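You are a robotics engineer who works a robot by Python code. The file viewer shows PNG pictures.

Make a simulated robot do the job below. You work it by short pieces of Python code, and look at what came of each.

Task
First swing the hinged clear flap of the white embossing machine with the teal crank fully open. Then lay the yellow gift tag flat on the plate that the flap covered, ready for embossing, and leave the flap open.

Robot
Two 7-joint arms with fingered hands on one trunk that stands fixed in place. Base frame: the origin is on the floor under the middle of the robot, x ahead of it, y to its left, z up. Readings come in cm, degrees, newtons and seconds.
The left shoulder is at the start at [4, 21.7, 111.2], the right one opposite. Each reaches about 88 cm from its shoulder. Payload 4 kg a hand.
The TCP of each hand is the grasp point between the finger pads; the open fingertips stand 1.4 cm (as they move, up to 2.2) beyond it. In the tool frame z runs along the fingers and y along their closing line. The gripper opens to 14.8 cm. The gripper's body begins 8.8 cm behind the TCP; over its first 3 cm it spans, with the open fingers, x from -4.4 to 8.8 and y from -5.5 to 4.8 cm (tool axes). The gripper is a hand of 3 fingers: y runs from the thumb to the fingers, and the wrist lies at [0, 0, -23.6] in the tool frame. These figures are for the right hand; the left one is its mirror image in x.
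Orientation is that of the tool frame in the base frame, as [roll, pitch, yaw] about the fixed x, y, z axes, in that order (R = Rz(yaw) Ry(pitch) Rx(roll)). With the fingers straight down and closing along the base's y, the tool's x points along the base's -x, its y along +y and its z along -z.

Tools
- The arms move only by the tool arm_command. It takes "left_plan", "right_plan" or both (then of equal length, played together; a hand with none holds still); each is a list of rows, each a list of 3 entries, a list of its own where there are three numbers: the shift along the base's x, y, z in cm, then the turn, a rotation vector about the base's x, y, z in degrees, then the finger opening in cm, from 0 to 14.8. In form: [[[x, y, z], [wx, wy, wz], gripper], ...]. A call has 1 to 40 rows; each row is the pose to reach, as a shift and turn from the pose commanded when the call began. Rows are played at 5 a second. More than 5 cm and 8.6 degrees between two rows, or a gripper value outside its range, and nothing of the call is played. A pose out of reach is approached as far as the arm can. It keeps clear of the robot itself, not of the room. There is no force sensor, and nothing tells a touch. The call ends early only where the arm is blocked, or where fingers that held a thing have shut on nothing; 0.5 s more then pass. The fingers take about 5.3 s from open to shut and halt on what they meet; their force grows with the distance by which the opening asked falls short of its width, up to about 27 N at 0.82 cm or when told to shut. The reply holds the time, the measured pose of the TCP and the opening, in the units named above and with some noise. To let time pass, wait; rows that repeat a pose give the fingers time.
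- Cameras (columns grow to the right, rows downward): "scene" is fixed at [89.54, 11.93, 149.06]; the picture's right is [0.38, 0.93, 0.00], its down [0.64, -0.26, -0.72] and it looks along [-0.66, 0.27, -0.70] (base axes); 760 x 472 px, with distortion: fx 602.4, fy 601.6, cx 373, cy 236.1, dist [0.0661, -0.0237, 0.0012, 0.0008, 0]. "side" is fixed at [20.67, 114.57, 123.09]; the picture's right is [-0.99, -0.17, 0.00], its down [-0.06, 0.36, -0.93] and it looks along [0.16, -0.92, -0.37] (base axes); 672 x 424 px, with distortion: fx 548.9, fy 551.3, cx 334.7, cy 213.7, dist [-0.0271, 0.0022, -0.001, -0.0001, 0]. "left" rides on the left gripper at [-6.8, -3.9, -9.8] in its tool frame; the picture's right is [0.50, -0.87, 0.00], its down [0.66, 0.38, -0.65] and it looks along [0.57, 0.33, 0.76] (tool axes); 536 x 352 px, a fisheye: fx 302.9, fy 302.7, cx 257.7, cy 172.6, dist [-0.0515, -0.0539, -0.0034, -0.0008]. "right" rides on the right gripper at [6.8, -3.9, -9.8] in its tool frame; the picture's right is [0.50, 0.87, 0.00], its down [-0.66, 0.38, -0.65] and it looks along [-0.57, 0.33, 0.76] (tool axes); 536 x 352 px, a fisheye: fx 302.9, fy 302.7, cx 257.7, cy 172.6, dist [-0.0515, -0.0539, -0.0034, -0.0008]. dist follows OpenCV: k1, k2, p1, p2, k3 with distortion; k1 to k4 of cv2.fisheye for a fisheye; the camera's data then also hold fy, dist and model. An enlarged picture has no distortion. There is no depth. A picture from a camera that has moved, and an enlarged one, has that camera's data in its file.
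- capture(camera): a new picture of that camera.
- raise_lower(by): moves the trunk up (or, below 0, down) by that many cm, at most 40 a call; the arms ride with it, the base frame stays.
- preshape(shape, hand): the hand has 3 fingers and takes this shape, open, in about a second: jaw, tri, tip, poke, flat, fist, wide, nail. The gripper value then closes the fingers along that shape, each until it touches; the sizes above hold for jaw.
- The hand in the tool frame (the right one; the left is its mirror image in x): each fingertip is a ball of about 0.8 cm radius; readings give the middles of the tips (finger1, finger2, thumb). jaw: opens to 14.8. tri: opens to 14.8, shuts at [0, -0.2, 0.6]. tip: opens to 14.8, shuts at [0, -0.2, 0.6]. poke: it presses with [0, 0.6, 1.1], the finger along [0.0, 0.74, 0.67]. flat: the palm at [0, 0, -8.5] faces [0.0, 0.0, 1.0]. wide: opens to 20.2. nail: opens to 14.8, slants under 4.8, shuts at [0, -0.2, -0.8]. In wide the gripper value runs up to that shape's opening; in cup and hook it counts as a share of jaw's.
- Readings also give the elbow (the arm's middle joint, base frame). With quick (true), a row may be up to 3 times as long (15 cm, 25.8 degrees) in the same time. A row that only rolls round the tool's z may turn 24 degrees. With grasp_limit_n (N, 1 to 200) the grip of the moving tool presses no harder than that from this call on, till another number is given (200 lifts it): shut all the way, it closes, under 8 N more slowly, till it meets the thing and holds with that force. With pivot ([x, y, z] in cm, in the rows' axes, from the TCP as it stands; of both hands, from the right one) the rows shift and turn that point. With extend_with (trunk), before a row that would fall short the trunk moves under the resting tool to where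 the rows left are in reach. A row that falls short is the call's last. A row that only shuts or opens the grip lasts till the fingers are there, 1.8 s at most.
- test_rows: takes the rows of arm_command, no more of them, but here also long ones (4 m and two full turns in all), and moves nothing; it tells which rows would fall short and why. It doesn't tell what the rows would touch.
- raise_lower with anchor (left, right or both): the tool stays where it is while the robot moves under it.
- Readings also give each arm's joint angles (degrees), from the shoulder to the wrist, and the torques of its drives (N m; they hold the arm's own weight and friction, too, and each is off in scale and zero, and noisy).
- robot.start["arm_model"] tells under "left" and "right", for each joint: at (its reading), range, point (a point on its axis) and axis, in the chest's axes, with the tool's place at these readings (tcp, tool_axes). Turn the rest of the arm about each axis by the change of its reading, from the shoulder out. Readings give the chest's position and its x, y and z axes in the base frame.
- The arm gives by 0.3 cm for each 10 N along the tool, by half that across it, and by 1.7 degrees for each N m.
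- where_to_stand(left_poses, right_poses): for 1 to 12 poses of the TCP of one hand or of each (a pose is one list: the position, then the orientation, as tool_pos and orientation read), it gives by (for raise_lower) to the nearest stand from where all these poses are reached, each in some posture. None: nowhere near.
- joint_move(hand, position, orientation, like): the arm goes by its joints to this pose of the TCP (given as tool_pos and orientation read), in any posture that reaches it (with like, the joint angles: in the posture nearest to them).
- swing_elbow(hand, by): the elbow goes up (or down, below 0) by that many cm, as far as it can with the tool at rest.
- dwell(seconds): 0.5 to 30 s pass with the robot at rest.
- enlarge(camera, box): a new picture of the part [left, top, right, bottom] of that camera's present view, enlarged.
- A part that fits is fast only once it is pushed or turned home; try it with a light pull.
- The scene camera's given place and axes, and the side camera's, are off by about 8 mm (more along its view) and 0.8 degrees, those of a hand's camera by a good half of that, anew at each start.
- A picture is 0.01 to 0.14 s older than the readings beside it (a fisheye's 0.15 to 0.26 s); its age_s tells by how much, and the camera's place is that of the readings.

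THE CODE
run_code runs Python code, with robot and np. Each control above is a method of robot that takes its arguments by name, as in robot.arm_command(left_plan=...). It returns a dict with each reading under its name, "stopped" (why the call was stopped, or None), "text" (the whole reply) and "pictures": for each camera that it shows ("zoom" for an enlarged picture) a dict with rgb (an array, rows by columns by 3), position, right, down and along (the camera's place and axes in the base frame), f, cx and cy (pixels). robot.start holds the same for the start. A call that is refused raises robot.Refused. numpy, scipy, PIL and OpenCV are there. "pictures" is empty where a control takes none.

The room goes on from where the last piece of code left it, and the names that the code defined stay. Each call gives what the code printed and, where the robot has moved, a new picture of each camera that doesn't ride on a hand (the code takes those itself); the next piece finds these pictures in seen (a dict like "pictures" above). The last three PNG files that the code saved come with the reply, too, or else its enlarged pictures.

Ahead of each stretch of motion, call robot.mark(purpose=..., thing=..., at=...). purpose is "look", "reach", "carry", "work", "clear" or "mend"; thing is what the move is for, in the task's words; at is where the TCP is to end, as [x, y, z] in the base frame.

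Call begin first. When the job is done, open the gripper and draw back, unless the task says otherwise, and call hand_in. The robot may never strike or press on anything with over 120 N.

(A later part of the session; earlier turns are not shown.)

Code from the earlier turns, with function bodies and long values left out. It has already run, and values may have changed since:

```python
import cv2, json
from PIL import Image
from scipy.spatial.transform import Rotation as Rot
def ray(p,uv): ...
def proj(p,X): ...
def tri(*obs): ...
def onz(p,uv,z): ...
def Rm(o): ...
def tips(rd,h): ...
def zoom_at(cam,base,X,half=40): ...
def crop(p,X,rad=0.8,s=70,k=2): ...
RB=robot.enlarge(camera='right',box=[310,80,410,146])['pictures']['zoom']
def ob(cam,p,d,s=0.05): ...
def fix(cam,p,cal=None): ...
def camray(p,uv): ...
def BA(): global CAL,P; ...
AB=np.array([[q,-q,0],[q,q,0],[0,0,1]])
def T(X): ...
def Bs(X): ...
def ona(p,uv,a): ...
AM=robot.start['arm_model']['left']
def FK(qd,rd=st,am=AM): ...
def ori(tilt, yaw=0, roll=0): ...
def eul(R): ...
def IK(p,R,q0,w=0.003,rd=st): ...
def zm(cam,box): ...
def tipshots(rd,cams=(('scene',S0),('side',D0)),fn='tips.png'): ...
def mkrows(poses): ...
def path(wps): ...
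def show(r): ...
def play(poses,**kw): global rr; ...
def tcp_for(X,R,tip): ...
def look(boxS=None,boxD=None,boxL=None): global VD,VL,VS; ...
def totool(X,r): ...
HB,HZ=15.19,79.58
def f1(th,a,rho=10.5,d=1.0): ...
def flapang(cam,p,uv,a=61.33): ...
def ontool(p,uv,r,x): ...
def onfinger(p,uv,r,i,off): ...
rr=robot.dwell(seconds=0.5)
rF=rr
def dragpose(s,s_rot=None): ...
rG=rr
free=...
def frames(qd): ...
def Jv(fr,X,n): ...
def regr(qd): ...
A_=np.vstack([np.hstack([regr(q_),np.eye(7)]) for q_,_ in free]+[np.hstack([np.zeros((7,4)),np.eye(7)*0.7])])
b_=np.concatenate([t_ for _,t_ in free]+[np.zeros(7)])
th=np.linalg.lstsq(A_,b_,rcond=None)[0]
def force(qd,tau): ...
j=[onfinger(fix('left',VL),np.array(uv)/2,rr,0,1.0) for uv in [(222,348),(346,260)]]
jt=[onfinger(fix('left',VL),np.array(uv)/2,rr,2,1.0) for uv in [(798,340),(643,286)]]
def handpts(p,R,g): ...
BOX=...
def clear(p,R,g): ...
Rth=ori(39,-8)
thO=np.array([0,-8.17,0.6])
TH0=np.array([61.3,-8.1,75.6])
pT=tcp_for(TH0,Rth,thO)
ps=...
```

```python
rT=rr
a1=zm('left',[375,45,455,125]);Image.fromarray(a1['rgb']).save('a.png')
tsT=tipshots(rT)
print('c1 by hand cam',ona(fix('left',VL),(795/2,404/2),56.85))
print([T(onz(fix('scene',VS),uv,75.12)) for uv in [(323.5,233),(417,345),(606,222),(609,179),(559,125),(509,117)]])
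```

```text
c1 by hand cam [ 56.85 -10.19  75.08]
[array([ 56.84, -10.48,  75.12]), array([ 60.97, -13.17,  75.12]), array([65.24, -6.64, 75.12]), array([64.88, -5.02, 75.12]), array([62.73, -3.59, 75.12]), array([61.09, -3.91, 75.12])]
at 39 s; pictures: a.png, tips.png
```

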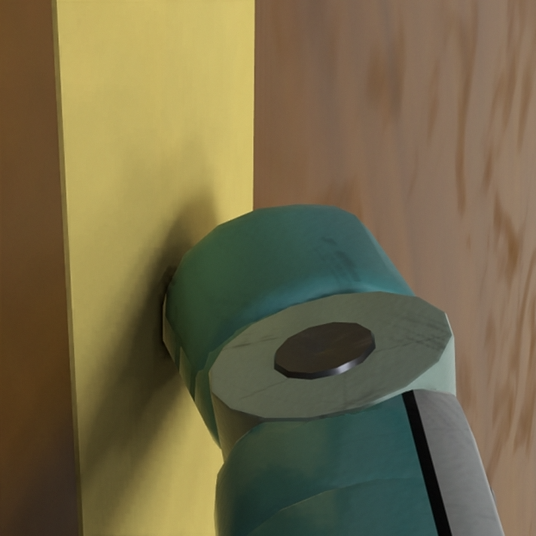

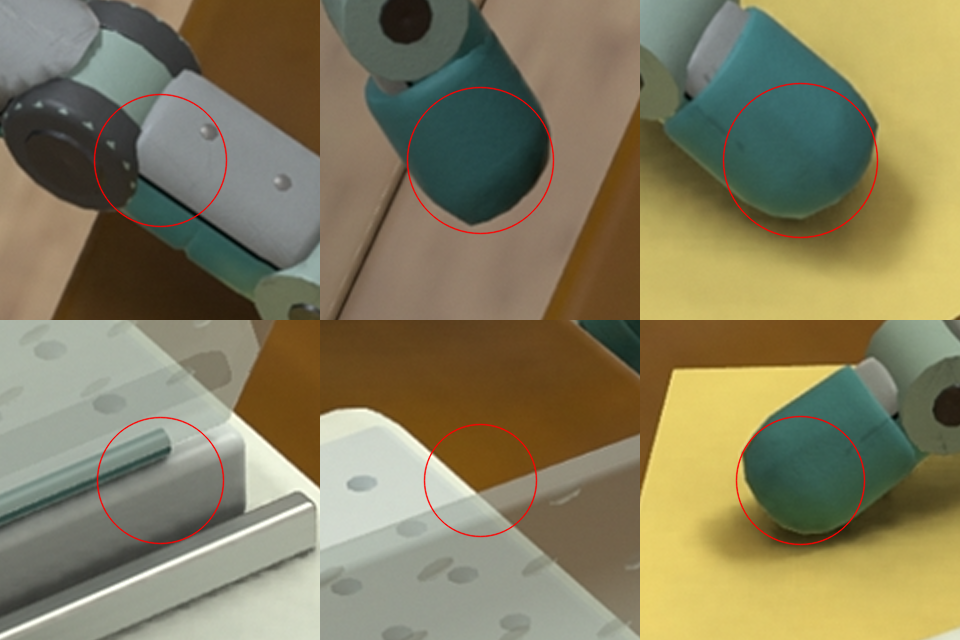

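```python
ps=[(pT+[-d,0,-0.28],Rth,14.8) for d in (0.0,0.2,0.6,1.1,1.7,2.3,2.9,3.45,3.9,4.15)]
robot.mark(purpose='work',thing='yellow gift tag',at=Bs(ps[-1][0]).round(1).tolist())
play(ps);print(force(rr['left_joint angles'],rr['left_joint torques']))
look([320,320,490,430],[210,255,340,340])
```

```text
stopped None t 41.8 tcp [51.56 -7.4  69.63] cmd [51.6  -7.32 69.35] ori [-128.8, -0.2, -53.1] [-129.0, 0.0, -53.0] g 14.74
 tips tool [[-7.13, 4.07, 0.56], [7.16, 4.13, 0.57], [0.02, -8.2, 0.51]] table [[50.47, -0.06, 66.08], [48.42, -14.2, 66.08], [57.04, -8.18, 75.7]]
 q [-5.2, 22.5, -31.3, 99.4, 121.3, 82.5, 59.2] tau [1.68, 2.06, 0.34, 4.32, 0.41, 0.11, 0.17] chest [0.41, 0.18, 125.19]
(array([2.38, 0.21, 4.22]), array([-0.18, -0.56, -0.05, -0.31, -0.11, -0.01,  0.03]))
at 42 s; pictures: scene, side, l.png, s.png, d.png
```

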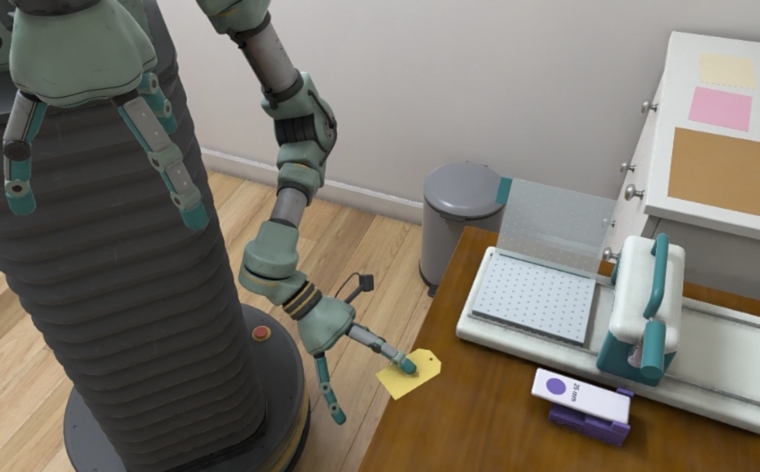

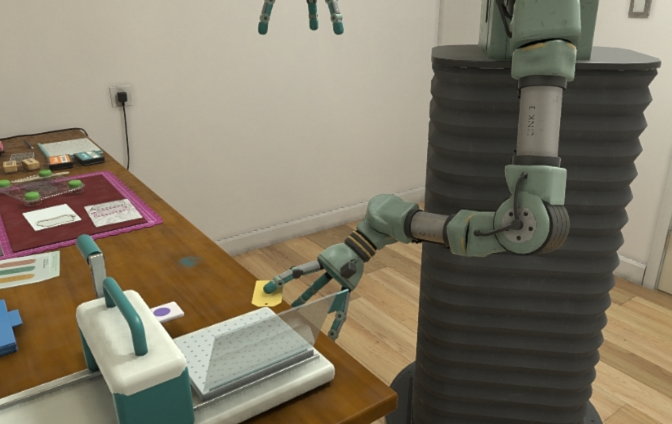

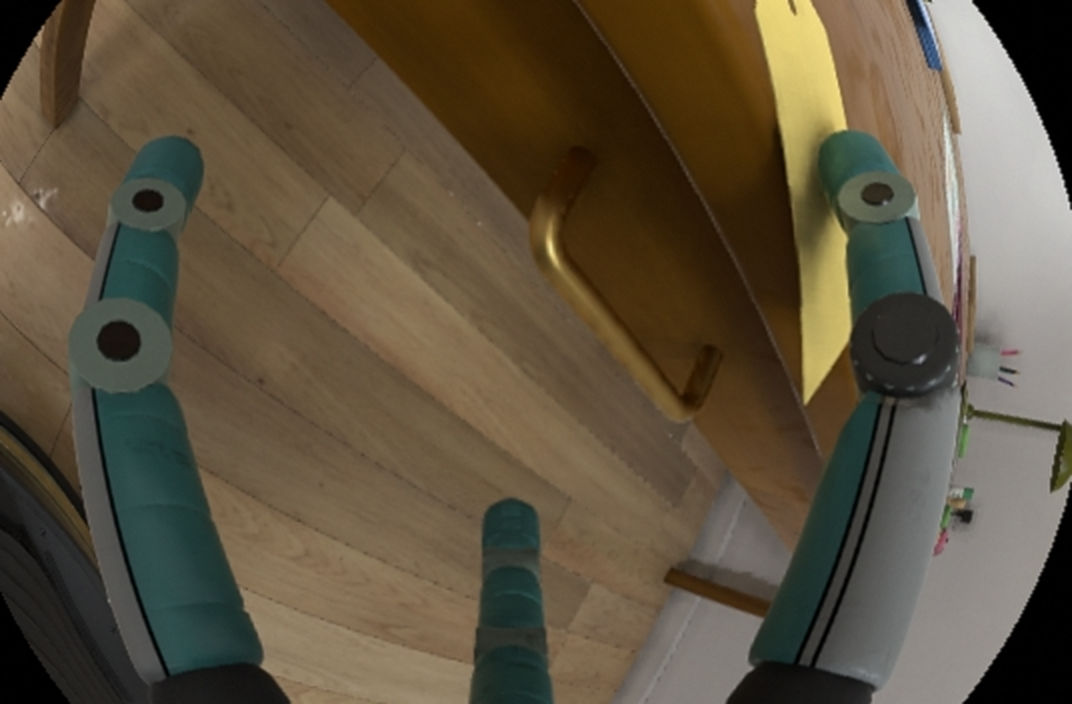

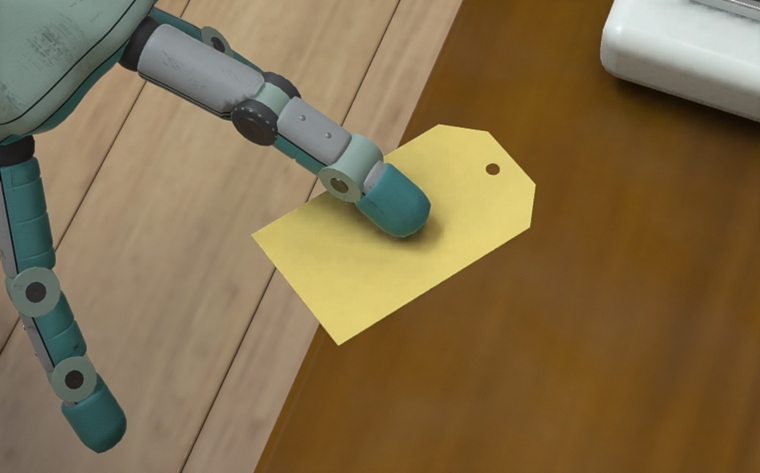

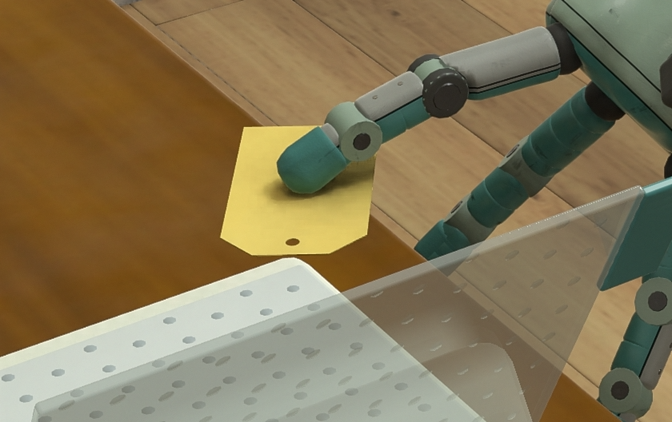

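```python
def cen(Pn):
    x,y=Pn[:,0],Pn[:,1];c=x*np.roll(y,-1)-np.roll(x,-1)*y;return np.array([((x+np.roll(x,-1))*c).sum(),((y+np.roll(y,-1))*c).sum()])/(3*c.sum())
TG=np.array([T(onz(fix('scene',VS),uv,75.12)) for uv in [(251.5,235.5),(338.5,345.5),(531,227),(535.5,185),(488,131),(438,124)]]);print(TG,cen(TG))
print('edge',[T(onz(fix('scene',VS),uv,74.95)) for uv in [(462,0),(256,471)]],[T(onz(fix('side',VD),uv,74.95)) for uv in [(110,0),(420,258)]])
print('lower edge',[T(tri((fix('left',VL),np.array(uv)/2),(fix('right',RB),w))[0]) for uv,w in [((757,300),(430,256)),((800,395),(300,282))]], [ona(fix('left',VL),np.array(uv)/2,56.0) for uv in [(578,2),(660,125),(757,300)]])
print(ona(fix('left',VL),(806/2,404/2),TG[0,0]))
```

```text
[[ 52.79 -10.47  75.12]
 [ 56.91 -13.21  75.12]
 [ 61.24  -6.71  75.12]
 [ 60.87  -5.08  75.12]
 [ 58.71  -3.61  75.12]
 [ 57.04  -3.97  75.12]] [57.25429353 -8.19706484]
edge [array([56.02,  1.52, 74.95]), array([ 56.07, -18.12,  74.95])] [array([ 56.12, -26.17,  74.95]), array([56.24, -1.8 , 74.95])]
lower edge [array([54.09, -8.32, 74.61]), array([ 54.16, -12.36,  74.48])] [array([56.  , -2.72, 72.57]), array([56.  , -5.79, 72.57]), array([ 56.  , -11.62,  72.64])]
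[ 52.79 -10.44  75.25]
at 42 s; pictures: none, as the robot has not moved
```

```python
def byth(X,R,g): return (tcp_for(X,R,[0,-(g/2+0.8),0.6]),R,g)
Rp=ori(0);pP=np.array([54.15,-9.6,74.85])
ps=path([(3,*byth([57.1,-8.15,77.0],Rth,14.8)),(9,*byth([55.4,-9,78.3],ori(22,-4),10.0)),(10,*byth([54.8,-9.55,77.9],ori(4),4.8)),(5,pP,Rp,2.4)])
print([ (min([v[0] for v in clear(*x).values()]+[3])) for x in ps])
t=robot.test_rows(left_plan=mkrows(ps));print(t['text'])
if 'would fall short' not in t['text']:
    robot.mark(purpose='reach',thing='yellow gift tag',at=Bs(pP).round(1).tolist())
    play(ps);print(force(rr['left_joint angles'],rr['left_joint torques']))
    look([320,320,490,430],[210,255,340,340])
```

```text
[-0.01, 0.57, 1.02, 1.35, 1.63, 1.86, 2.04, 2.16, 2.24, 2.28, 2.33, 2.38, 2.44, 2.37, 2.04, 1.74, 1.48, 1.26, 1.07, 0.9, 0.76, 0.65, 0.57, 0.49, 0.43, 0.39, 0.37]
every row is in reach
left fingertips at the last pose, as now bent (base frame): [[40.5, 36.9, 70.7], [50.5, 26.9, 70.7], [45.5, 31.9, 83.0]]
stopped None t 47.7 tcp [54.19 -9.52 74.83] cmd [54.15 -9.6  74.85] ori [-90.3, 0.0, -45.1] [-90.0, 0.0, -45.0] g 2.21
 tips tool [[-1.43, 0.9, 0.63], [1.48, 0.95, 0.53], [0.05, -1.95, 0.54]] table [[54.82, -8.09, 73.93], [54.72, -11.0, 73.88], [54.74, -9.57, 76.78]]
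 q [2.9, 13.2, -40.5, 71.2, 69.5, 97.4, 85.5] tau [6.14, 0.4, 1.32, 4.78, -0.7, -0.09, 0.08] chest [0.49, 0.08, 125.16]
(array([0.11, 0.47, 0.49]), array([ 0.21, -0.76,  0.32, -0.31, -0.03,  0.03, -0.06]))
at 48 s; pictures: scene, side, l.png, s.png, d.png
```

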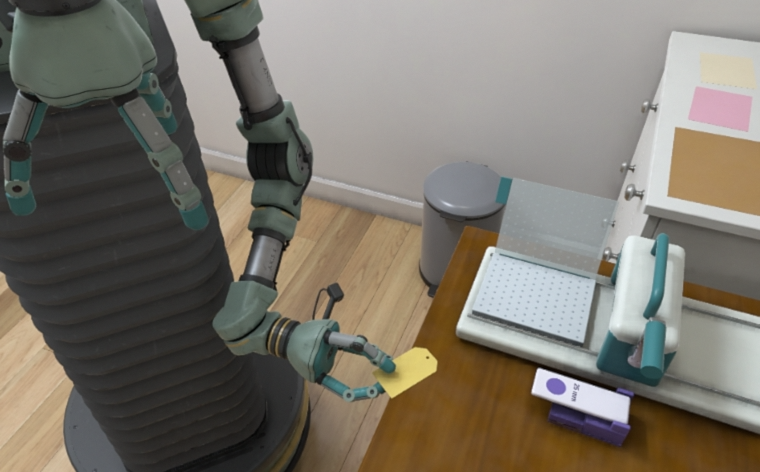

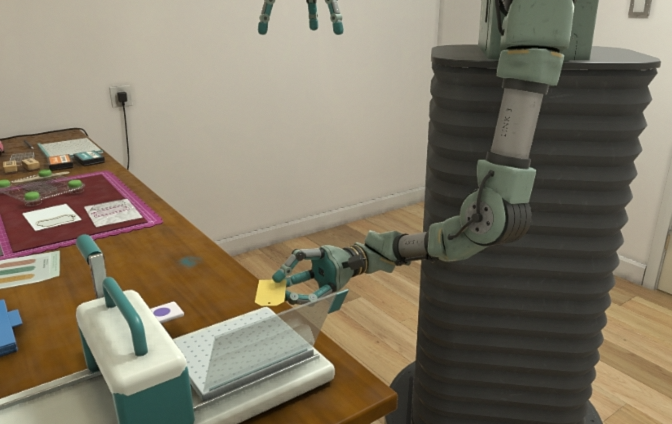

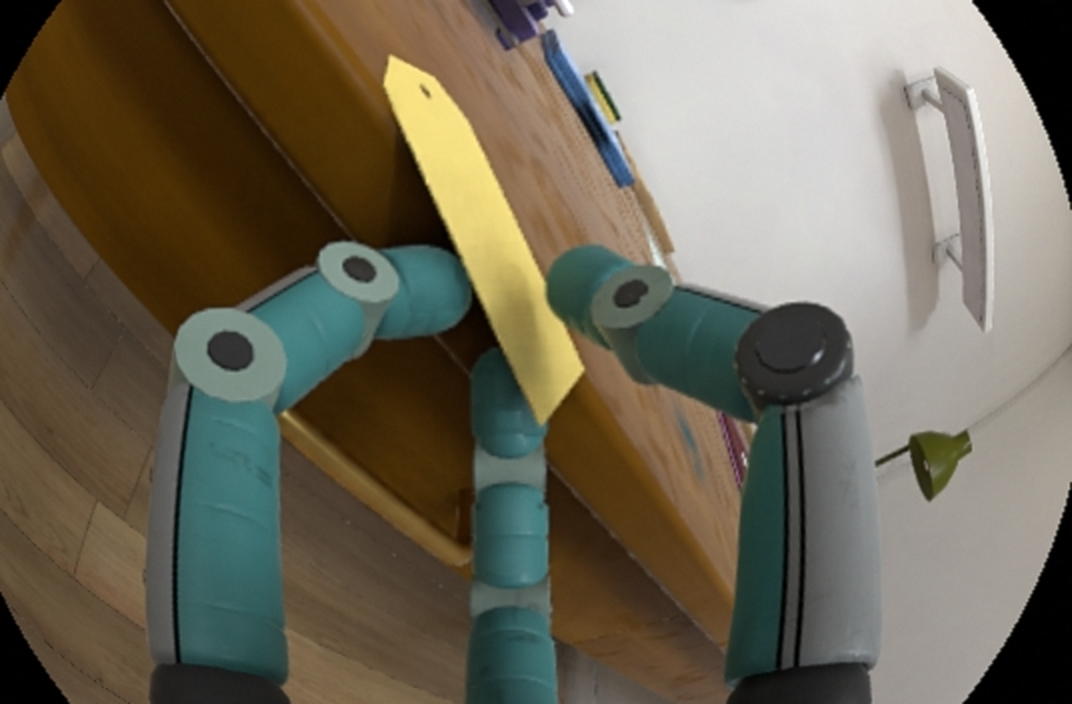

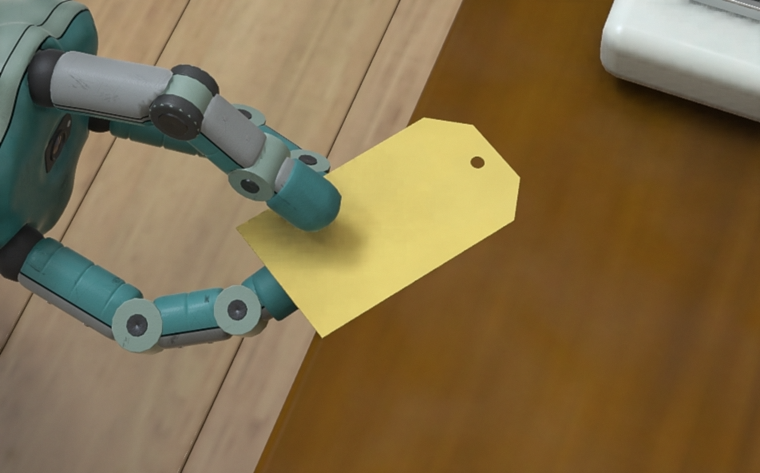

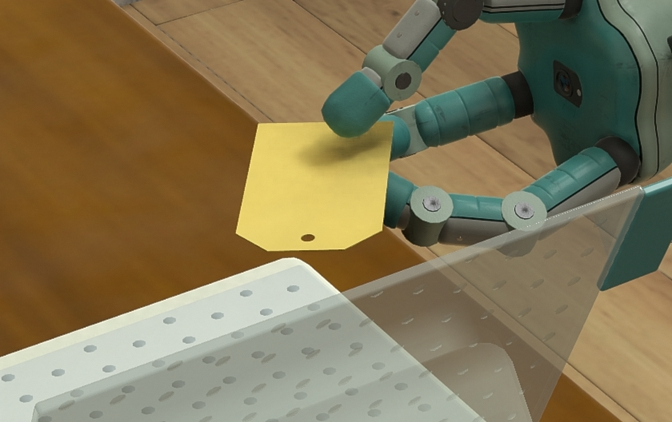

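```python
TG=np.array([T(onz(fix('scene',VS),uv,75.12)) for uv in [(236,228),(322,337.5),(514.5,220),(520,178),(473,124.5),(423,117.5)]]);print(TG,cen(TG))
robot.mark(purpose='reach',thing='yellow gift tag',at=Bs(pP).round(1).tolist())
play([(pP,Rp,0.0)],grasp_limit_n=8);print(rr['text']);print(force(rr['left_joint angles'],rr['left_joint torques']))
look([320,320,490,430],[210,255,340,340])
```

```text
[[ 52.21 -10.39  75.12]
 [ 56.31 -13.14  75.12]
 [ 60.65  -6.65  75.12]
 [ 60.31  -5.01  75.12]
 [ 58.15  -3.55  75.12]
 [ 56.46  -3.91  75.12]] [56.6730897  -8.12475926]
stopped None t 49.3 tcp [54.2  -9.52 74.84] cmd [54.15 -9.6  74.85] ori [-90.3, 0.0, -45.1] [-90.0, 0.0, -45.0] g 0.02
 tips tool [[-0.61, 0.38, 0.49], [0.62, 0.43, 0.59], [-0.01, -0.81, 0.56]] table [[54.69, -8.92, 74.46], [54.79, -10.15, 74.41], [54.76, -9.52, 75.65]]
 q [2.9, 13.2, -40.5, 71.2, 69.5, 97.4, 85.5] tau [5.6, 1.31, 1.03, 4.91, -0.67, -0.09, 0.13] chest [0.49, 0.08, 125.16]
t: 49.3
left_tool_pos: [45.06, 31.59, 74.84]
left_orientation: [-90.3, 0.0, -45.1]
left_gripper_width: 0.02
left_shape: jaw
left_fingertips: [[-0.61, 0.38, 0.49], [0.62, 0.43, 0.59], [-0.01, -0.81, 0.56]]
left_joint angles: [2.9, 13.2, -40.5, 71.2, 69.5, 97.4, 85.5]
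left_joint torques: [5.6, 1.31, 1.03, 4.91, -0.67, -0.09, 0.13]
left_elbow: [8.13, 27.81, 89.27]
right_tool_pos: [44.65, 7.98, 118.01]
right_orientation: [-179.9, -0.2, -179.9]
right_gripper_width: 14.78
right_shape: jaw
right_fingertips: [[7.11, 4.11, 0.64], [-7.17, 4.07, 0.61], [0.04, -8.24, 0.51]]
right_joint angles: [108.7, 0.5, -84.5, 82.8, -113.4, 120.8, 133.0]
right_joint torques: [17.4, 2.21, 5.99, -2.09, -0.04, -0.12, -0.06]
right_elbow: [38.81, -18.86, 137.32]
left joints allow a turn about the tool's z of: [10.0, -90.0]
trunk travel left (down, up): [-42.2, 8.4]
chest position: [0.49, 0.08, 125.16]
chest axes: [[1.0, 0.0, -0.0036], [0.0, 1.0, -0.0009], [0.0036, 0.0009, 1.0]]
(array([0.28, 0.17, 0.5 ]), array([-0.16,  0.1 ,  0.  , -0.12, -0.03, -0.03, -0.01]))
at 49 s; pictures: scene, side, l.png, s.png, d.png
```

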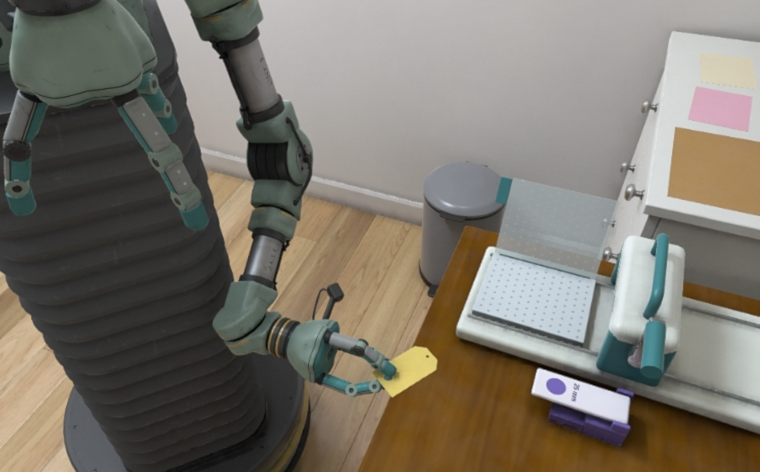

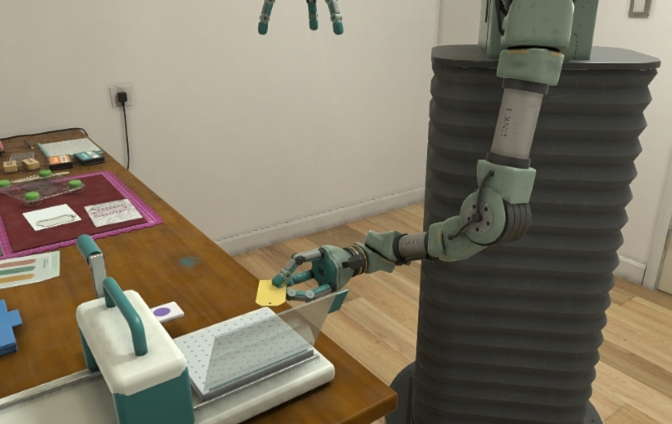

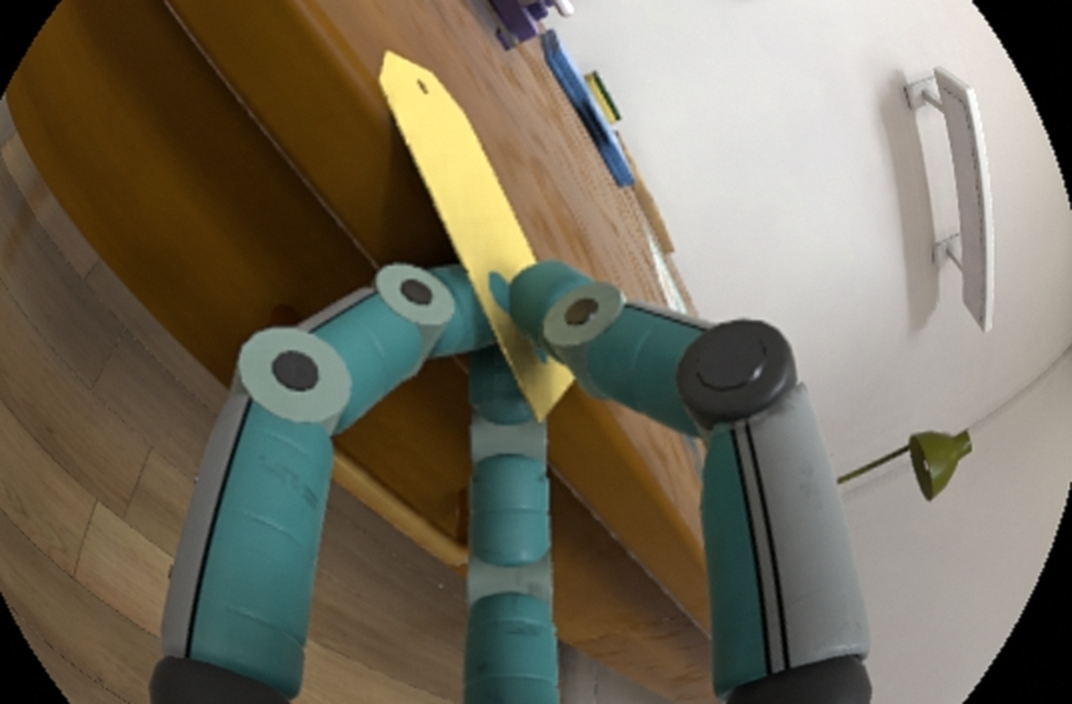

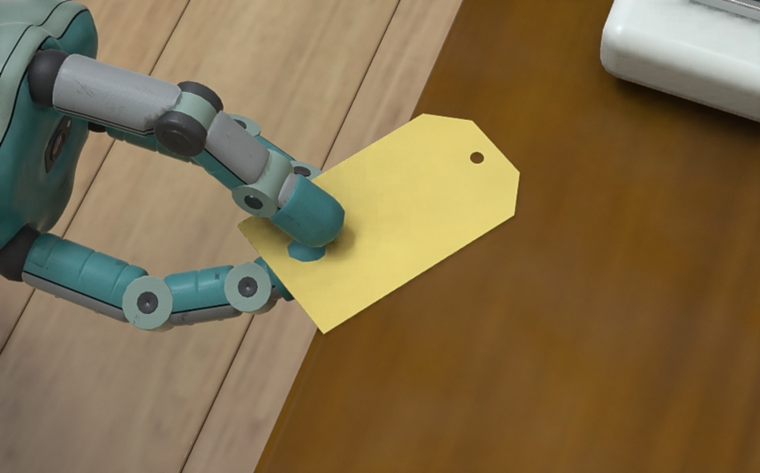

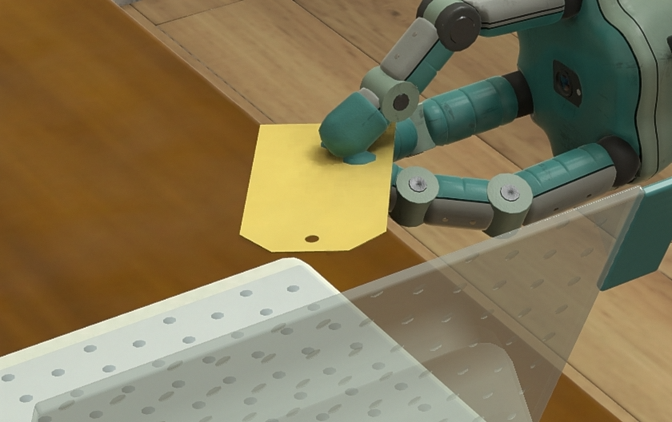

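```python
rP=rr
fS,fD=fix('scene',VS),fix('side',VD)
Wp=np.array([tri((fS,a),(fD,b))[0] for a,b in [((237,225),(395,123)),((324,334),(260,125)),((515,215),(240,235)),((520,173),(271,251)),((472,120),(349,250)),((422,113),(386,232))]])
TT=totool(Wp,rP);print(T(Wp));print(TT)
import time
def simrel(strats,mus,Tend=2.2,dt=2e-4):
    poly=np.stack([TT[:,0],TT[:,2]],1);c=cen(poly);pl=poly-c;y0=-0.21
    V=np.stack([pl[:,0],pl[:,0]*0,pl[:,1]],1);E=np.roll(pl,-1,0)-pl;sg=np.sign(np.cross(E[0],E[1]))
    gx=np.stack(np.meshgrid(np.arange(-6,6,.1),np.arange(-6,6,.1)),-1).reshape(-1,2);ins=((E[None,:,0]*(gx[:,None,1]-pl[None,:,1])-E[None,:,1]*(gx[:,None,0]-pl[None,:,0]))*sg>0).all(1);G=np.stack([gx[ins,0],0*gx[ins,0],gx[ins,1]],1)
    I=np.eye(3)*(G**2).sum(1).mean()-G.T@G/len(G);Ii=np.linalg.inv(I)
    ts=np.arange(0,Tend+.05,.02);cases=[(s,m) for s in strats for m in mus];N=len(cases)
    def sph(p,R,g):
        r=g/2+.81;o=[]
        for i,e in enumerate([(-.866,.5),(.866,.5),(0,-1)]):
            rd_=np.interp(r,[.8,2.15,3.27,8.2],[2.65,3.85,4.8,7.65])-.5*(i==2)
            for s in (0,.3,.6,1): rr_=r*(1-s)+rd_*s;o.append([e[0]*rr_,e[1]*rr_,.56-1.55*s])
        return p+np.array(o)@R.T
    trk={s:np.array([sph(*strats[s](t)) for t in ts]) for s in strats};S=np.stack([trk[s] for s,m in cases],1);rad=np.tile([.61,.65,.7,.85],3)
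    mf=np.array([m[0] for s,m in cases])[:,None,None];mp=np.array([m[1] for s,m in cases])[:,None,None]
    R=np.array([strats[s](0)[1] for s,m in cases]);x=np.array([strats[s](0)[0] for s,m in cases])+R@np.array([c[0],y0,c[1]]);v=x*0;w=x*0
    k=6e4;cd=120;u1=np.zeros((N,6,3));u2=np.zeros((N,12,3));tl=np.zeros(N)
    def con(pen,n,vr,u,mu):
        vn=(vr*n).sum(-1,keepdims=True);fn=np.maximum(k*pen-cd*vn,0)*(pen>0);vt=vr-vn*n;u=u+vt*dt;u=u-(u*n).sum(-1,keepdims=True)*n
        ft=-k*u-cd*.5*vt;m_=np.linalg.norm(ft,axis=-1,keepdims=True)+1e-9;sc=np.minimum(1,mu*fn/m_);return fn*n+ft*sc,u*sc
    for it in range(int(Tend/dt)):
        t=it*dt;i=int(t/.02);f=t/.02-i;sp=S[i]*(1-f)+S[i+1]*f;sv=(S[i+1]-S[i])/.02
        r1=V@R.transpose(0,2,1);F1,u1=con(79.42-(x[:,None,2:]+r1[...,2:]),np.array([0,0,1.]),v[:,None]+np.cross(w[:,None],r1),u1,mp)
        L=(sp-x[:,None])@R;l2=L[...,[0,2]];d=l2[:,:,None]-pl;ins=((E[:,0]*d[...,1]-E[:,1]*d[...,0])*sg>0).all(-1)
        cp=pl+np.clip((d*E).sum(-1)/(E*E).sum(-1),0,1)[...,None]*E;j=((cp-l2[:,:,None])**2).sum(-1).argmin(-1);cp=np.take_along_axis(cp,j[...,None,None],2)[:,:,0];cp=np.where(ins[...,None],l2,cp)
        r2=np.stack([cp[...,0],cp[...,0]*0,cp[...,1]],-1)@R.transpose(0,2,1);dd=x[:,None]+r2-sp;dn=np.linalg.norm(dd,axis=-1,keepdims=True)
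        F2,u2=con(rad[:,None]-dn,dd/dn,v[:,None]+np.cross(w[:,None],r2)-sv,u2,mf)
        F=F1.sum(1)+F2.sum(1)+[0,0,-981];M=np.cross(r1,F1).sum(1)+np.cross(r2,F2).sum(1)
        wb=(w[:,None]@R)[:,0];wb=wb+dt*((M[:,None]@R)[:,0]-np.cross(wb,wb@I))@Ii;w=(R@wb[...,None])[...,0];v=v+F*dt;x=x+v*dt;R=Rot.from_rotvec(w*dt).as_matrix()@R
    W=x[:,None]+V@R.transpose(0,2,1)
    for (s,m),W_,R_ in zip(cases,W,R):
        e=W_[2]-W_[1];print(s,m,'a %.1f..%.1f b %.1f..%.1f top %.1f ang %.0f up %.1f'%(W_[:,0].min(),W_[:,0].max(),W_[:,1].min(),W_[:,1].max(),W_[:,2].max()-79.42,np.degrees(np.arctan2(e[1],e[0])),-R_[2,1]))
def laypose(th,afoot=74.0,bmid=8.8,dz=0.03,TT_=None):
    Tt=TT.copy() if TT_ is None else TT_
    if TT_ is None: Tt[:,1]=-0.21
    e=Tt[2]-Tt[1]+Tt[5]-Tt[0];e/=np.linalg.norm(e);a=Tt[1]-Tt[0]+Tt[2]-Tt[5];a-=e*(a@e);a/=np.linalg.norm(a)
    R=Rot.from_euler('y',th,degrees=True).as_matrix()@np.stack([a,e,np.cross(a,e)]);W=Tt@R.T
    return np.array([afoot-W[1:3,0].mean(),bmid-(W[:,1].min()+W[:,1].max())/2,79.42+dz-W[:,2].min()]),R
def strat(th,el,g=1.6,sp=3.0,vb=0):
    p,R=laypose(th);d=np.array([-np.cos(np.radians(el)),vb,np.sin(np.radians(el))])
    return lambda t:(p+d*sp*max(t-.5,0),R,min(g,2.8*t))
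t0=time.time()
simrel({'50/0':strat(50,0),'50/25':strat(50,25),'60/0':strat(60,0),'60/25':strat(60,25),'40/20':strat(40,20)},[(.4,.3),(1,.3),(1,.6),(1.5,.3),(1.5,.6)]);print(time.time()-t0)
```

```text
[[ 52.18 -10.25  75.08]
 [ 56.32 -12.99  75.11]
 [ 60.58  -6.45  75.11]
 [ 60.25  -4.85  75.15]
 [ 58.06  -3.39  75.13]
 [ 56.39  -3.74  75.09]]
[[ 0.73 -0.23 -2.02]
 [ 3.46 -0.28  2.13]
 [-3.09 -0.3   6.38]
 [-4.68 -0.34  6.04]
 [-6.14 -0.31  3.85]
 [-5.79 -0.26  2.18]]
50/0 (0.4, 0.3) a 70.2..77.9 b 3.8..13.5 top -0.0 ang 114 up 1.0
50/0 (1, 0.3) a 65.9..72.9 b 3.4..13.1 top 2.0 ang 72 up 1.0
50/0 (1, 0.6) a 65.8..72.9 b 3.5..13.2 top 2.0 ang 71 up 1.0
50/0 (1.5, 0.3) a 63.9..71.1 b 3.4..12.9 top 3.9 ang 59 up 0.8
50/0 (1.5, 0.6) a 63.8..71.1 b 3.4..12.9 top 4.0 ang 59 up 0.8
50/25 (0.4, 0.3) a 70.2..77.9 b 3.8..13.5 top -0.0 ang 114 up 1.0
50/25 (1, 0.3) a 66.4..72.7 b 3.2..12.7 top 4.4 ang 74 up 0.9
50/25 (1, 0.6) a 66.9..73.2 b 3.8..13.4 top 4.0 ang 75 up 0.9
50/25 (1.5, 0.3) a 65.0..70.3 b 3.1..12.5 top 7.0 ang 65 up 0.6
50/25 (1.5, 0.6) a 65.4..71.3 b 3.3..12.9 top 6.1 ang 64 up 0.7
60/0 (0.4, 0.3) a 70.3..78.1 b 3.8..13.5 top -0.0 ang 115 up 1.0
60/0 (1, 0.3) a 66.6..73.0 b 3.3..12.9 top 2.4 ang 77 up 1.0
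60/0 (1, 0.6) a 66.4..72.8 b 3.0..12.6 top 2.5 ang 77 up 1.0
60/0 (1.5, 0.3) a 65.6..71.8 b 3.9..13.3 top 3.5 ang 70 up 0.7
60/0 (1.5, 0.6) a 66.2..73.1 b 3.7..13.3 top 2.4 ang 73 up 1.0
60/25 (0.4, 0.3) a 70.3..78.1 b 3.8..13.5 top -0.0 ang 115 up 1.0
60/25 (1, 0.3) a 67.1..72.7 b 3.1..12.5 top 4.8 ang 80 up 0.8
60/25 (1, 0.6) a 68.9..74.0 b 4.0..13.0 top -0.0 ang 91 up 1.0
60/25 (1.5, 0.3) a 66.7..72.8 b 3.3..12.8 top 4.8 ang 75 up 0.8
60/25 (1.5, 0.6) a 66.7..72.8 b 3.4..12.9 top 4.8 ang 75 up 0.8
40/20 (0.4, 0.3) a 70.0..77.6 b 3.7..13.4 top -0.0 ang 112 up 1.0
40/20 (1, 0.3) a 64.1..70.5 b 3.2..12.8 top 5.6 ang 62 up 0.8
40/20 (1, 0.6) a 65.4..72.4 b 3.7..13.2 top 3.4 ang 70 up 0.9
40/20 (1.5, 0.3) a 63.9..70.3 b 3.2..12.7 top 5.8 ang 63 up 0.7
40/20 (1.5, 0.6) a 63.9..70.3 b 3.2..12.7 top 5.9 ang 63 up 0.8
4.662893295288086
at 49 s; pictures: none, as the robot has not moved
```

```python
import io,contextlib,re
def plainpose(tilt,yaw,roll=0,cen_=(71.5,8.8),dz=0.03,Tt=None):
    if Tt is None: Tt=TT.copy();Tt[:,1]=-0.21
    R=AB.T@ori(tilt,yaw,roll);W=Tt@R.T
    return np.array([cen_[0]-(W[:,0].min()+W[:,0].max())/2,cen_[1]-(W[:,1].min()+W[:,1].max())/2,79.42+dz-W[:,2].min()]),R
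def strat2(p,R,g,az,el,sp,delay):
    d=np.array([-np.cos(np.radians(el))*np.cos(np.radians(az)),-np.cos(np.radians(el))*np.sin(np.radians(az)),np.sin(np.radians(el))])
    gs=np.linspace(0,g,6);low=[(lambda o:(o[0][:,2]-o[1]).min())(handpts(p,AB@R,g_)) for g_ in gs]
    def f(t):
        g_=min(g,2.8*t);x=p+d*sp*max(t-delay,0);x[2]=max(x[2],p[2]+79.45-np.interp(g_,gs,low));return x,R,g_
    return f
MUS=[(.4,.3),(.4,.6),(1,.3),(1,.6),(1.5,.4),(2,.6)]
def evalS(SS,Tend=4.0):
    buf=io.StringIO()
    with contextlib.redirect_stdout(buf): simrel(SS,MUS,Tend=Tend,dt=4e-4)
    rows=np.array([[float(z) for z in re.search(r' a (\S+?\.\d)\.\.(\S+) b (\S+?\.\d)\.\.(\S+) top (\S+) ang (\S+) up (\S+)',l_).groups()] for l_ in buf.getvalue().splitlines()]).reshape(len(SS),len(MUS),7)
    return {k:r_ for k,r_ in zip(SS,rows)}
def summ(k,r_): return '%s a %.1f..%.1f b %.1f..%.1f (w %.1f) top %.1f up %.1f ang %s'%(k,r_[:,0].min(),r_[:,1].max(),r_[:,2].min(),r_[:,3].max(),r_[:,3].max()-r_[:,2].min(),r_[:,4].max(),r_[:,6].min(),r_[:,5].astype(int).tolist())
SS={}
for tilt in (25,35,45,60):
    SS['plain%d inplace'%tilt]=strat2(*plainpose(tilt,30),11,0,0,0,0)
    SS['plain%d open+back'%tilt]=strat2(*plainpose(tilt,30),11,30,tilt,3,1.0)
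    SS['plain%d fast'%tilt]=strat2(*plainpose(tilt,30),3,30,tilt,12,.5)
for th_ in (35,45,55,65):
    SS['edge%d inplace'%th_]=strat2(*laypose(th_),11,0,0,0,0)
    for el in (20,45,65):
        for sp in (3,12): SS['edge%d el%d sp%d'%(th_,el,sp)]=strat2(*laypose(th_),3,0,el,sp,.5)
t0=time.time();RES=evalS(SS)
for k,r_ in RES.items(): print(summ(k,r_))
print(time.time()-t0)
```

```text
plain25 inplace a 64.9..74.0 b 5.1..15.1 (w 10.0) top 2.3 up 0.9 ang [62, 57, 49, 49, 49, 49]
plain25 open+back a 57.8..74.1 b 2.2..14.2 (w 12.0) top 5.5 up 0.8 ang [76, 76, 49, 49, 49, 49]
plain25 fast a 55.5..74.2 b -2.0..13.8 (w 15.8) top -0.0 up 1.0 ang [80, 81, 61, 65, 54, 54]
plain35 inplace a 64.9..74.6 b 4.8..15.0 (w 10.2) top 2.4 up 0.9 ang [89, 63, 55, 55, 50, 50]
plain35 open+back a 59.2..74.2 b 2.2..13.8 (w 11.6) top 7.1 up 0.6 ang [88, 80, 61, 63, 52, 49]
plain35 fast a 59.8..74.3 b 0.7..13.7 (w 13.0) top -0.0 up 1.0 ang [86, 83, 75, 80, 50, 54]
plain45 inplace a 64.8..77.0 b 4.6..14.7 (w 10.1) top 3.4 up 0.7 ang [110, 64, 55, 53, 45, 45]
plain45 open+back a 61.7..77.0 b 2.8..14.3 (w 11.5) top -0.0 up 1.0 ang [110, 80, 64, 68, 63, 57]
plain45 fast a 61.8..77.0 b 1.6..14.3 (w 12.7) top -0.0 up 1.0 ang [110, 92, 78, 81, 66, 52]
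plain60 inplace a 64.6..76.9 b 1.8..14.7 (w 12.9) top 5.4 up 0.5 ang [111, 115, 58, 41, 43, 38]
plain60 open+back a 64.0..76.9 b 1.8..13.9 (w 12.1) top -0.0 up 1.0 ang [111, 115, 62, 62, 62, 66]
plain60 fast a 66.5..76.9 b 1.8..13.8 (w 12.0) top -0.0 up 1.0 ang [111, 115, 87, 93, 88, 86]
edge35 inplace a 65.5..77.6 b 3.0..15.0 (w 12.0) top 7.1 up 0.6 ang [114, 115, 60, 61, 44, 43]
edge35 el20 sp3 a 58.7..77.6 b 3.3..14.1 (w 10.8) top 7.9 up 0.5 ang [114, 107, 54, 74, 57, 66]
edge35 el20 sp12 a 51.3..77.6 b 2.1..14.1 (w 12.0) top -0.0 up 1.0 ang [114, 102, 22, 71, 42, 42]
edge35 el45 sp3 a 60.8..77.6 b 1.9..14.1 (w 12.2) top -0.0 up 1.0 ang [114, 108, 75, 75, 54, 64]
edge35 el45 sp12 a 60.0..77.6 b 2.5..14.2 (w 11.7) top -0.0 up 1.0 ang [114, 103, 68, 78, 64, 49]
edge35 el65 sp3 a 60.7..77.6 b 3.2..13.9 (w 10.7) top -0.0 up 1.0 ang [114, 109, 80, 79, 77, 30]
edge35 el65 sp12 a 64.1..77.6 b 2.0..14.2 (w 12.2) top -0.0 up 1.0 ang [114, 107, 88, 86, 77, 71]
edge45 inplace a 66.0..78.1 b 3.2..15.0 (w 11.8) top 7.7 up 0.5 ang [117, 111, 71, 63, 48, 45]
edge45 el20 sp3 a 59.3..78.1 b 3.4..14.2 (w 10.8) top 8.2 up 0.5 ang [117, 104, 81, 79, 46, 56]
edge45 el20 sp12 a 52.8..78.1 b 1.7..14.1 (w 12.4) top -0.0 up 1.0 ang [117, 101, 34, 73, 57, 36]
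edge45 el45 sp3 a 62.3..78.1 b 2.7..14.2 (w 11.5) top -0.0 up 1.0 ang [117, 106, 82, 83, 76, 59]
edge45 el45 sp12 a 61.6..78.1 b 2.3..14.0 (w 11.7) top -0.0 up 1.0 ang [117, 105, 71, 78, 73, 57]
edge45 el65 sp3 a 67.2..78.1 b 3.2..14.1 (w 10.9) top -0.0 up 1.0 ang [117, 109, 87, 87, 86, 92]
edge45 el65 sp12 a 65.3..78.1 b 2.1..13.7 (w 11.6) top -0.0 up 1.0 ang [117, 109, 78, 84, 88, 78]
edge55 inplace a 64.2..78.1 b 3.7..15.1 (w 11.4) top 7.7 up 0.5 ang [115, 100, 87, 87, 37, 53]
edge55 el20 sp3 a 60.1..78.1 b 2.0..13.5 (w 11.5) top 8.3 up 0.5 ang [115, 104, 51, 59, 41, 47]
edge55 el20 sp12 a 51.5..78.1 b 1.5..13.5 (w 12.0) top -0.0 up 1.0 ang [115, 102, 46, 69, 23, 7]
edge55 el45 sp3 a 64.5..78.1 b 3.1..13.9 (w 10.8) top -0.0 up 1.0 ang [115, 106, 73, 79, 79, 68]
edge55 el45 sp12 a 65.5..78.1 b 3.3..14.2 (w 10.9) top -0.0 up 1.0 ang [115, 107, 84, 78, 84, 75]
edge55 el65 sp3 a 68.0..78.1 b 3.1..14.3 (w 11.2) top -0.0 up 1.0 ang [115, 109, 86, 89, 91, 93]
edge55 el65 sp12 a 68.1..78.1 b 3.1..13.9 (w 10.8) top -0.0 up 1.0 ang [115, 110, 83, 104, 92, 91]
edge65 inplace a 64.0..78.0 b 3.7..15.8 (w 12.1) top -0.0 up 1.0 ang [114, 91, 99, 91, 78, 36]
edge65 el20 sp3 a 61.5..78.0 b 1.4..14.6 (w 13.2) top 5.8 up 0.8 ang [114, 94, 67, 65, 51, 68]
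edge65 el20 sp12 a 52.0..78.0 b -0.2..13.5 (w 13.7) top -0.0 up 1.0 ang [114, 100, 98, 76, 38, 34]
edge65 el45 sp3 a 65.1..78.0 b 2.3..13.9 (w 11.6) top -0.0 up 1.0 ang [114, 103, 93, 85, 67, 89]
edge65 el45 sp12 a 66.2..78.0 b 2.4..14.1 (w 11.7) top -0.0 up 1.0 ang [114, 109, 105, 98, 76, 89]
edge65 el65 sp3 a 67.7..78.0 b 2.8..14.1 (w 11.3) top -0.0 up 1.0 ang [114, 119, 109, 99, 83, 94]
edge65 el65 sp12 a 67.2..78.0 b 2.4..14.0 (w 11.6) top -0.0 up 1.0 ang [114, 110, 110, 108, 77, 99]
17.89346480369568
at 49 s; pictures: none, as the robot has not moved
```

```python
SS={}
for th_ in (44,50):
    for el in (58,66,74):
        for g_ in (1.8,3):
            for az in (-25,0): SS['edge%d el%d g%.1f az%d'%(th_,el,g_,az)]=strat2(*laypose(th_,72.8),g_,az,el,3,.4)
RES=evalS(SS,3.2)
for k,r_ in RES.items(): print(summ(k,r_))
pL,RLt=laypose(48,72.8);RL=AB@RLt;print(pL,eul(RL),clear(pL,RL,0),clear(pL,RL,1.8))
def slerp(Ra,Rb,s): return Rot.from_rotvec(s*Rot.from_matrix(Rb@Ra.T).as_rotvec()).as_matrix()@Ra
pH=pL+[-0.4,-0.2,1.6]
ps=path([(3,pP+[0,0,1.6],Rp,0),(5,[56.5,-7.5,82.3],slerp(Rp,RL,.25),0),(7,[65.5,2.5,85.8],slerp(Rp,RL,.8),0),(6,pH,RL,0)])
for x in ps:
    W=x[0]+(TT@x[1].T)@AB;print(np.round(x[0],1),'tag low',W[W[:,2].argmin()].round(1),'bmax',W[:,1].max().round(1),clear(*x))
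print(robot.test_rows(left_plan=mkrows(ps+[(pL,RL,0),(pL+[-3,0,6],RL,0),(pL+[-12,-5,12],RL,0)]))['text'])
```

```text
edge44 el58 g1.8 az-25 a 63.1..76.9 b 3.2..14.7 (w 11.5) top -0.0 up 1.0 ang [117, 108, 68, 69, 70, 64]
edge44 el58 g1.8 az0 a 64.1..76.9 b 2.5..14.0 (w 11.5) top -0.0 up 1.0 ang [117, 106, 80, 80, 76, 76]
edge44 el58 g3.0 az-25 a 64.0..76.9 b 3.3..14.8 (w 11.5) top -0.0 up 1.0 ang [117, 107, 79, 75, 63, 78]
edge44 el58 g3.0 az0 a 65.4..76.9 b 3.3..14.1 (w 10.8) top -0.0 up 1.0 ang [117, 107, 86, 83, 84, 86]
edge44 el66 g1.8 az-25 a 65.2..76.9 b 3.1..14.5 (w 11.4) top -0.0 up 1.0 ang [117, 110, 81, 81, 80, 79]
edge44 el66 g1.8 az0 a 64.8..76.9 b 2.3..13.8 (w 11.5) top -0.0 up 1.0 ang [117, 108, 85, 85, 84, 79]
edge44 el66 g3.0 az-25 a 66.1..76.9 b 3.2..14.8 (w 11.6) top -0.0 up 1.0 ang [117, 108, 85, 81, 82, 90]
edge44 el66 g3.0 az0 a 66.1..76.9 b 3.2..14.1 (w 10.9) top -0.0 up 1.0 ang [117, 108, 89, 85, 90, 92]
edge44 el74 g1.8 az-25 a 65.9..76.9 b 2.7..14.3 (w 11.6) top -0.0 up 1.0 ang [117, 113, 90, 83, 94, 83]
edge44 el74 g1.8 az0 a 65.9..76.9 b 2.5..13.7 (w 11.2) top -0.0 up 1.0 ang [117, 111, 91, 92, 89, 85]
edge44 el74 g3.0 az-25 a 66.8..76.9 b 3.2..14.6 (w 11.4) top -0.0 up 1.0 ang [117, 110, 90, 86, 91, 97]
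edge44 el74 g3.0 az0 a 66.4..76.9 b 3.2..14.2 (w 11.0) top -0.0 up 1.0 ang [117, 110, 93, 90, 95, 99]
edge50 el58 g1.8 az-25 a 64.5..76.7 b 3.1..14.2 (w 11.1) top -0.0 up 1.0 ang [114, 111, 81, 79, 71, 72]
edge50 el58 g1.8 az0 a 64.5..76.7 b 1.7..13.6 (w 11.9) top -0.0 up 1.0 ang [114, 108, 86, 87, 80, 78]
edge50 el58 g3.0 az-25 a 63.4..76.7 b 3.1..14.4 (w 11.3) top -0.0 up 1.0 ang [114, 110, 74, 77, 70, 60]
edge50 el58 g3.0 az0 a 65.8..76.7 b 3.1..13.8 (w 10.7) top -0.0 up 1.0 ang [114, 108, 80, 84, 85, 87]
edge50 el66 g1.8 az-25 a 65.6..76.7 b 2.5..13.7 (w 11.2) top -0.0 up 1.0 ang [114, 112, 94, 90, 78, 84]
edge50 el66 g1.8 az0 a 64.9..76.7 b 1.7..13.5 (w 11.8) top -0.0 up 1.0 ang [114, 109, 96, 95, 72, 86]
edge50 el66 g3.0 az-25 a 64.6..76.7 b 3.1..14.2 (w 11.1) top -0.0 up 1.0 ang [114, 111, 81, 82, 78, 69]
edge50 el66 g3.0 az0 a 66.5..76.7 b 3.0..13.8 (w 10.8) top -0.0 up 1.0 ang [114, 110, 85, 88, 90, 92]
edge50 el74 g1.8 az-25 a 65.7..76.7 b 2.4..13.5 (w 11.1) top -0.0 up 1.0 ang [114, 114, 104, 99, 76, 84]
edge50 el74 g1.8 az0 a 65.9..76.7 b 2.3..13.5 (w 11.2) top -0.0 up 1.0 ang [114, 113, 101, 103, 81, 90]
edge50 el74 g3.0 az-25 a 66.4..76.7 b 3.0..13.8 (w 10.8) top -0.0 up 1.0 ang [114, 111, 91, 89, 84, 83]
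edge50 el74 g3.0 az0 a 66.8..76.7 b 3.0..13.9 (w 10.9) top -0.0 up 1.0 ang [114, 113, 92, 92, 94, 98]
[70.18575897  6.05133356 82.0443436 ] [-133.0, 23.8, -21.61] {'base': (1.61, 1), 'plate': (0.19, 1)} {'base': (1.12, 1), 'plate': (-0.3, 1)}
[54.2 -9.6 75.2] tag low [ 52.1 -10.3  75.5] bmax -3.5 {'table': (0.37, 0)}
[54.2 -9.6 75.8] tag low [ 52.1 -10.3  76. ] bmax -3.5 {'table': (0.4, 0)}
[54.2 -9.6 76.4] tag low [ 52.1 -10.3  76.7] bmax -3.5 {'table': (0.69, 0)}
[54.3 -9.5 77.4] tag low [60.6 -6.3 77.6] bmax -3.3 {'table': (1.28, 1)}
[54.7 -9.2 78.7] tag low [60.9 -5.9 78.7] bmax -2.9 {'table': (2.0, 1)}
[55.2 -8.7 80.1] tag low [61.4 -5.2 79.9] bmax -2.3 {'table': (2.83, 1)}
[55.8 -8.1 81.3] tag low [61.9 -4.4 80.9] bmax -1.6 {}
[56.5 -7.5 82.3] tag low [62.4 -3.6 81.6] bmax -0.9 {}
[57.4 -6.6 83. ] tag low [63.  -2.4 82. ] bmax 0.1 {}
[58.6 -5.2 83.7] tag low [64.  -0.8 82.4] bmax 1.6 {}
[60.  -3.5 84.4] tag low [65.1  1.2 82.8] bmax 3.4 {}
[61.6 -1.8 84.9] tag low [66.3  3.2 83.1] bmax 5.3 {}
[63.1 -0.  85.4] tag low [67.4  5.2 83.4] bmax 7.1 {}
[64.4  1.4 85.7] tag low [68.4  6.9 83.5] bmax 8.6 {}
[65.5  2.5 85.8] tag low [69.2  8.1 83.5] bmax 9.7 {}
[66.4  3.3 85.7] tag low [69.9  9.  83.4] bmax 10.5 {}
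[67.2  4.  85.6] tag low [70.5  9.8 83.2] bmax 11.2 {}
[68.   4.7 85.3] tag low [71.1 10.6 82.8] bmax 11.9 {}
[68.7  5.2 84.9] tag low [71.6 11.2 82.4] bmax 12.4 {}
[69.3  5.6 84.3] tag low [72.1 11.6 81.8] bmax 12.9 {'plate': (2.47, 1)}
[69.8  5.9 83.6] tag low [72.4  4.1 81.1] bmax 13.1 {'plate': (1.79, 1)}
every row is in reach
left fingertips at the last pose, as now bent (base frame): [[39.7, 42.3, 93.7], [40.7, 41.9, 93.1], [40.8, 42.8, 94.2]]
at 49 s; pictures: scene, side
```

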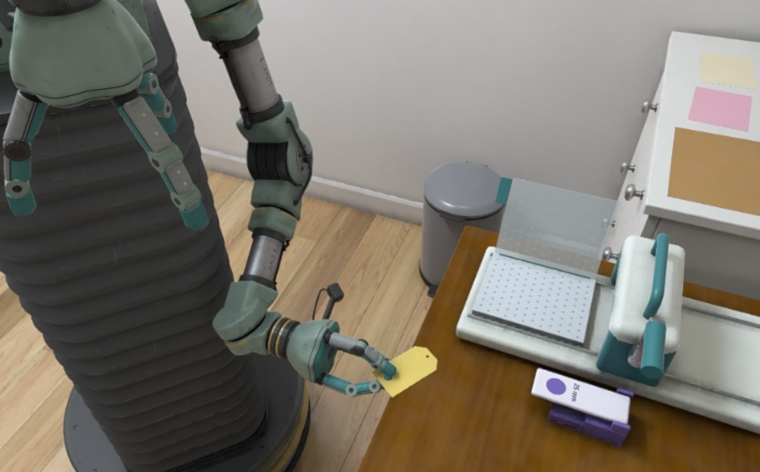

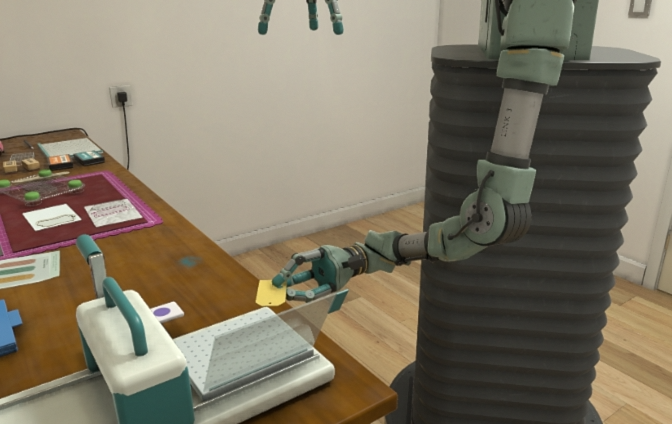

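```python
robot.mark(purpose='carry',thing='yellow gift tag',at=Bs(pH).round(1).tolist())
def yellow(p):
    h=cv2.cvtColor(p['rgb'],cv2.COLOR_RGB2HSV);return (h[...,0]>=22)&(h[...,0]<=32)&(h[...,1]>80)&(h[...,2]>130)
m0=yellow(VL)
play(ps[:3]);V1=robot.capture(camera='left')['pictures']['left'];m1=yellow(V1);iou=(m0&m1).sum()/(m0|m1).sum();print('iou',iou,m0.sum(),m1.sum())
if iou>0.75 and not rr['stopped']: play(ps[3:])
look([430,210,630,360],[160,280,340,400])
```

```text
stopped None t 50.5 tcp [54.08 -9.48 76.5 ] cmd [54.15 -9.6  76.45] ori [-90.0, 0.2, -45.1] [-90.0, 0.0, -45.0] g 0.02
 tips tool [[-0.61, 0.38, 0.49], [0.62, 0.43, 0.59], [-0.01, -0.81, 0.56]] table [[54.57, -8.86, 76.12], [54.67, -10.09, 76.07], [54.64, -9.47, 77.31]]
 q [1.7, 14.0, -39.4, 76.1, 69.5, 97.2, 81.7] tau [5.96, 0.51, 0.79, 4.87, -0.81, 0.0, 0.14] chest [0.48, 0.09, 125.16]
iou 0.8347375243033053 4309 4184
stopped None t 54.6 tcp [69.85  5.97 83.57] cmd [69.79  5.85 83.64] ori [-132.9, 23.9, -21.6] [-133.0, 23.8, -21.61] g 0.02
 tips tool [[-0.61, 0.38, 0.49], [0.62, 0.43, 0.59], [-0.01, -0.81, 0.56]] table [[69.62, 6.75, 83.26], [70.09, 5.77, 82.66], [70.76, 6.28, 83.77]]
 q [17.3, 17.4, 2.7, 89.8, 102.8, 121.3, 1.0] tau [10.54, 6.68, 1.29, 5.28, -0.51, -0.6, 0.23] chest [0.59, 0.14, 125.02]
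at 55 s; pictures: scene, side, l.png, s.png, d.png
```

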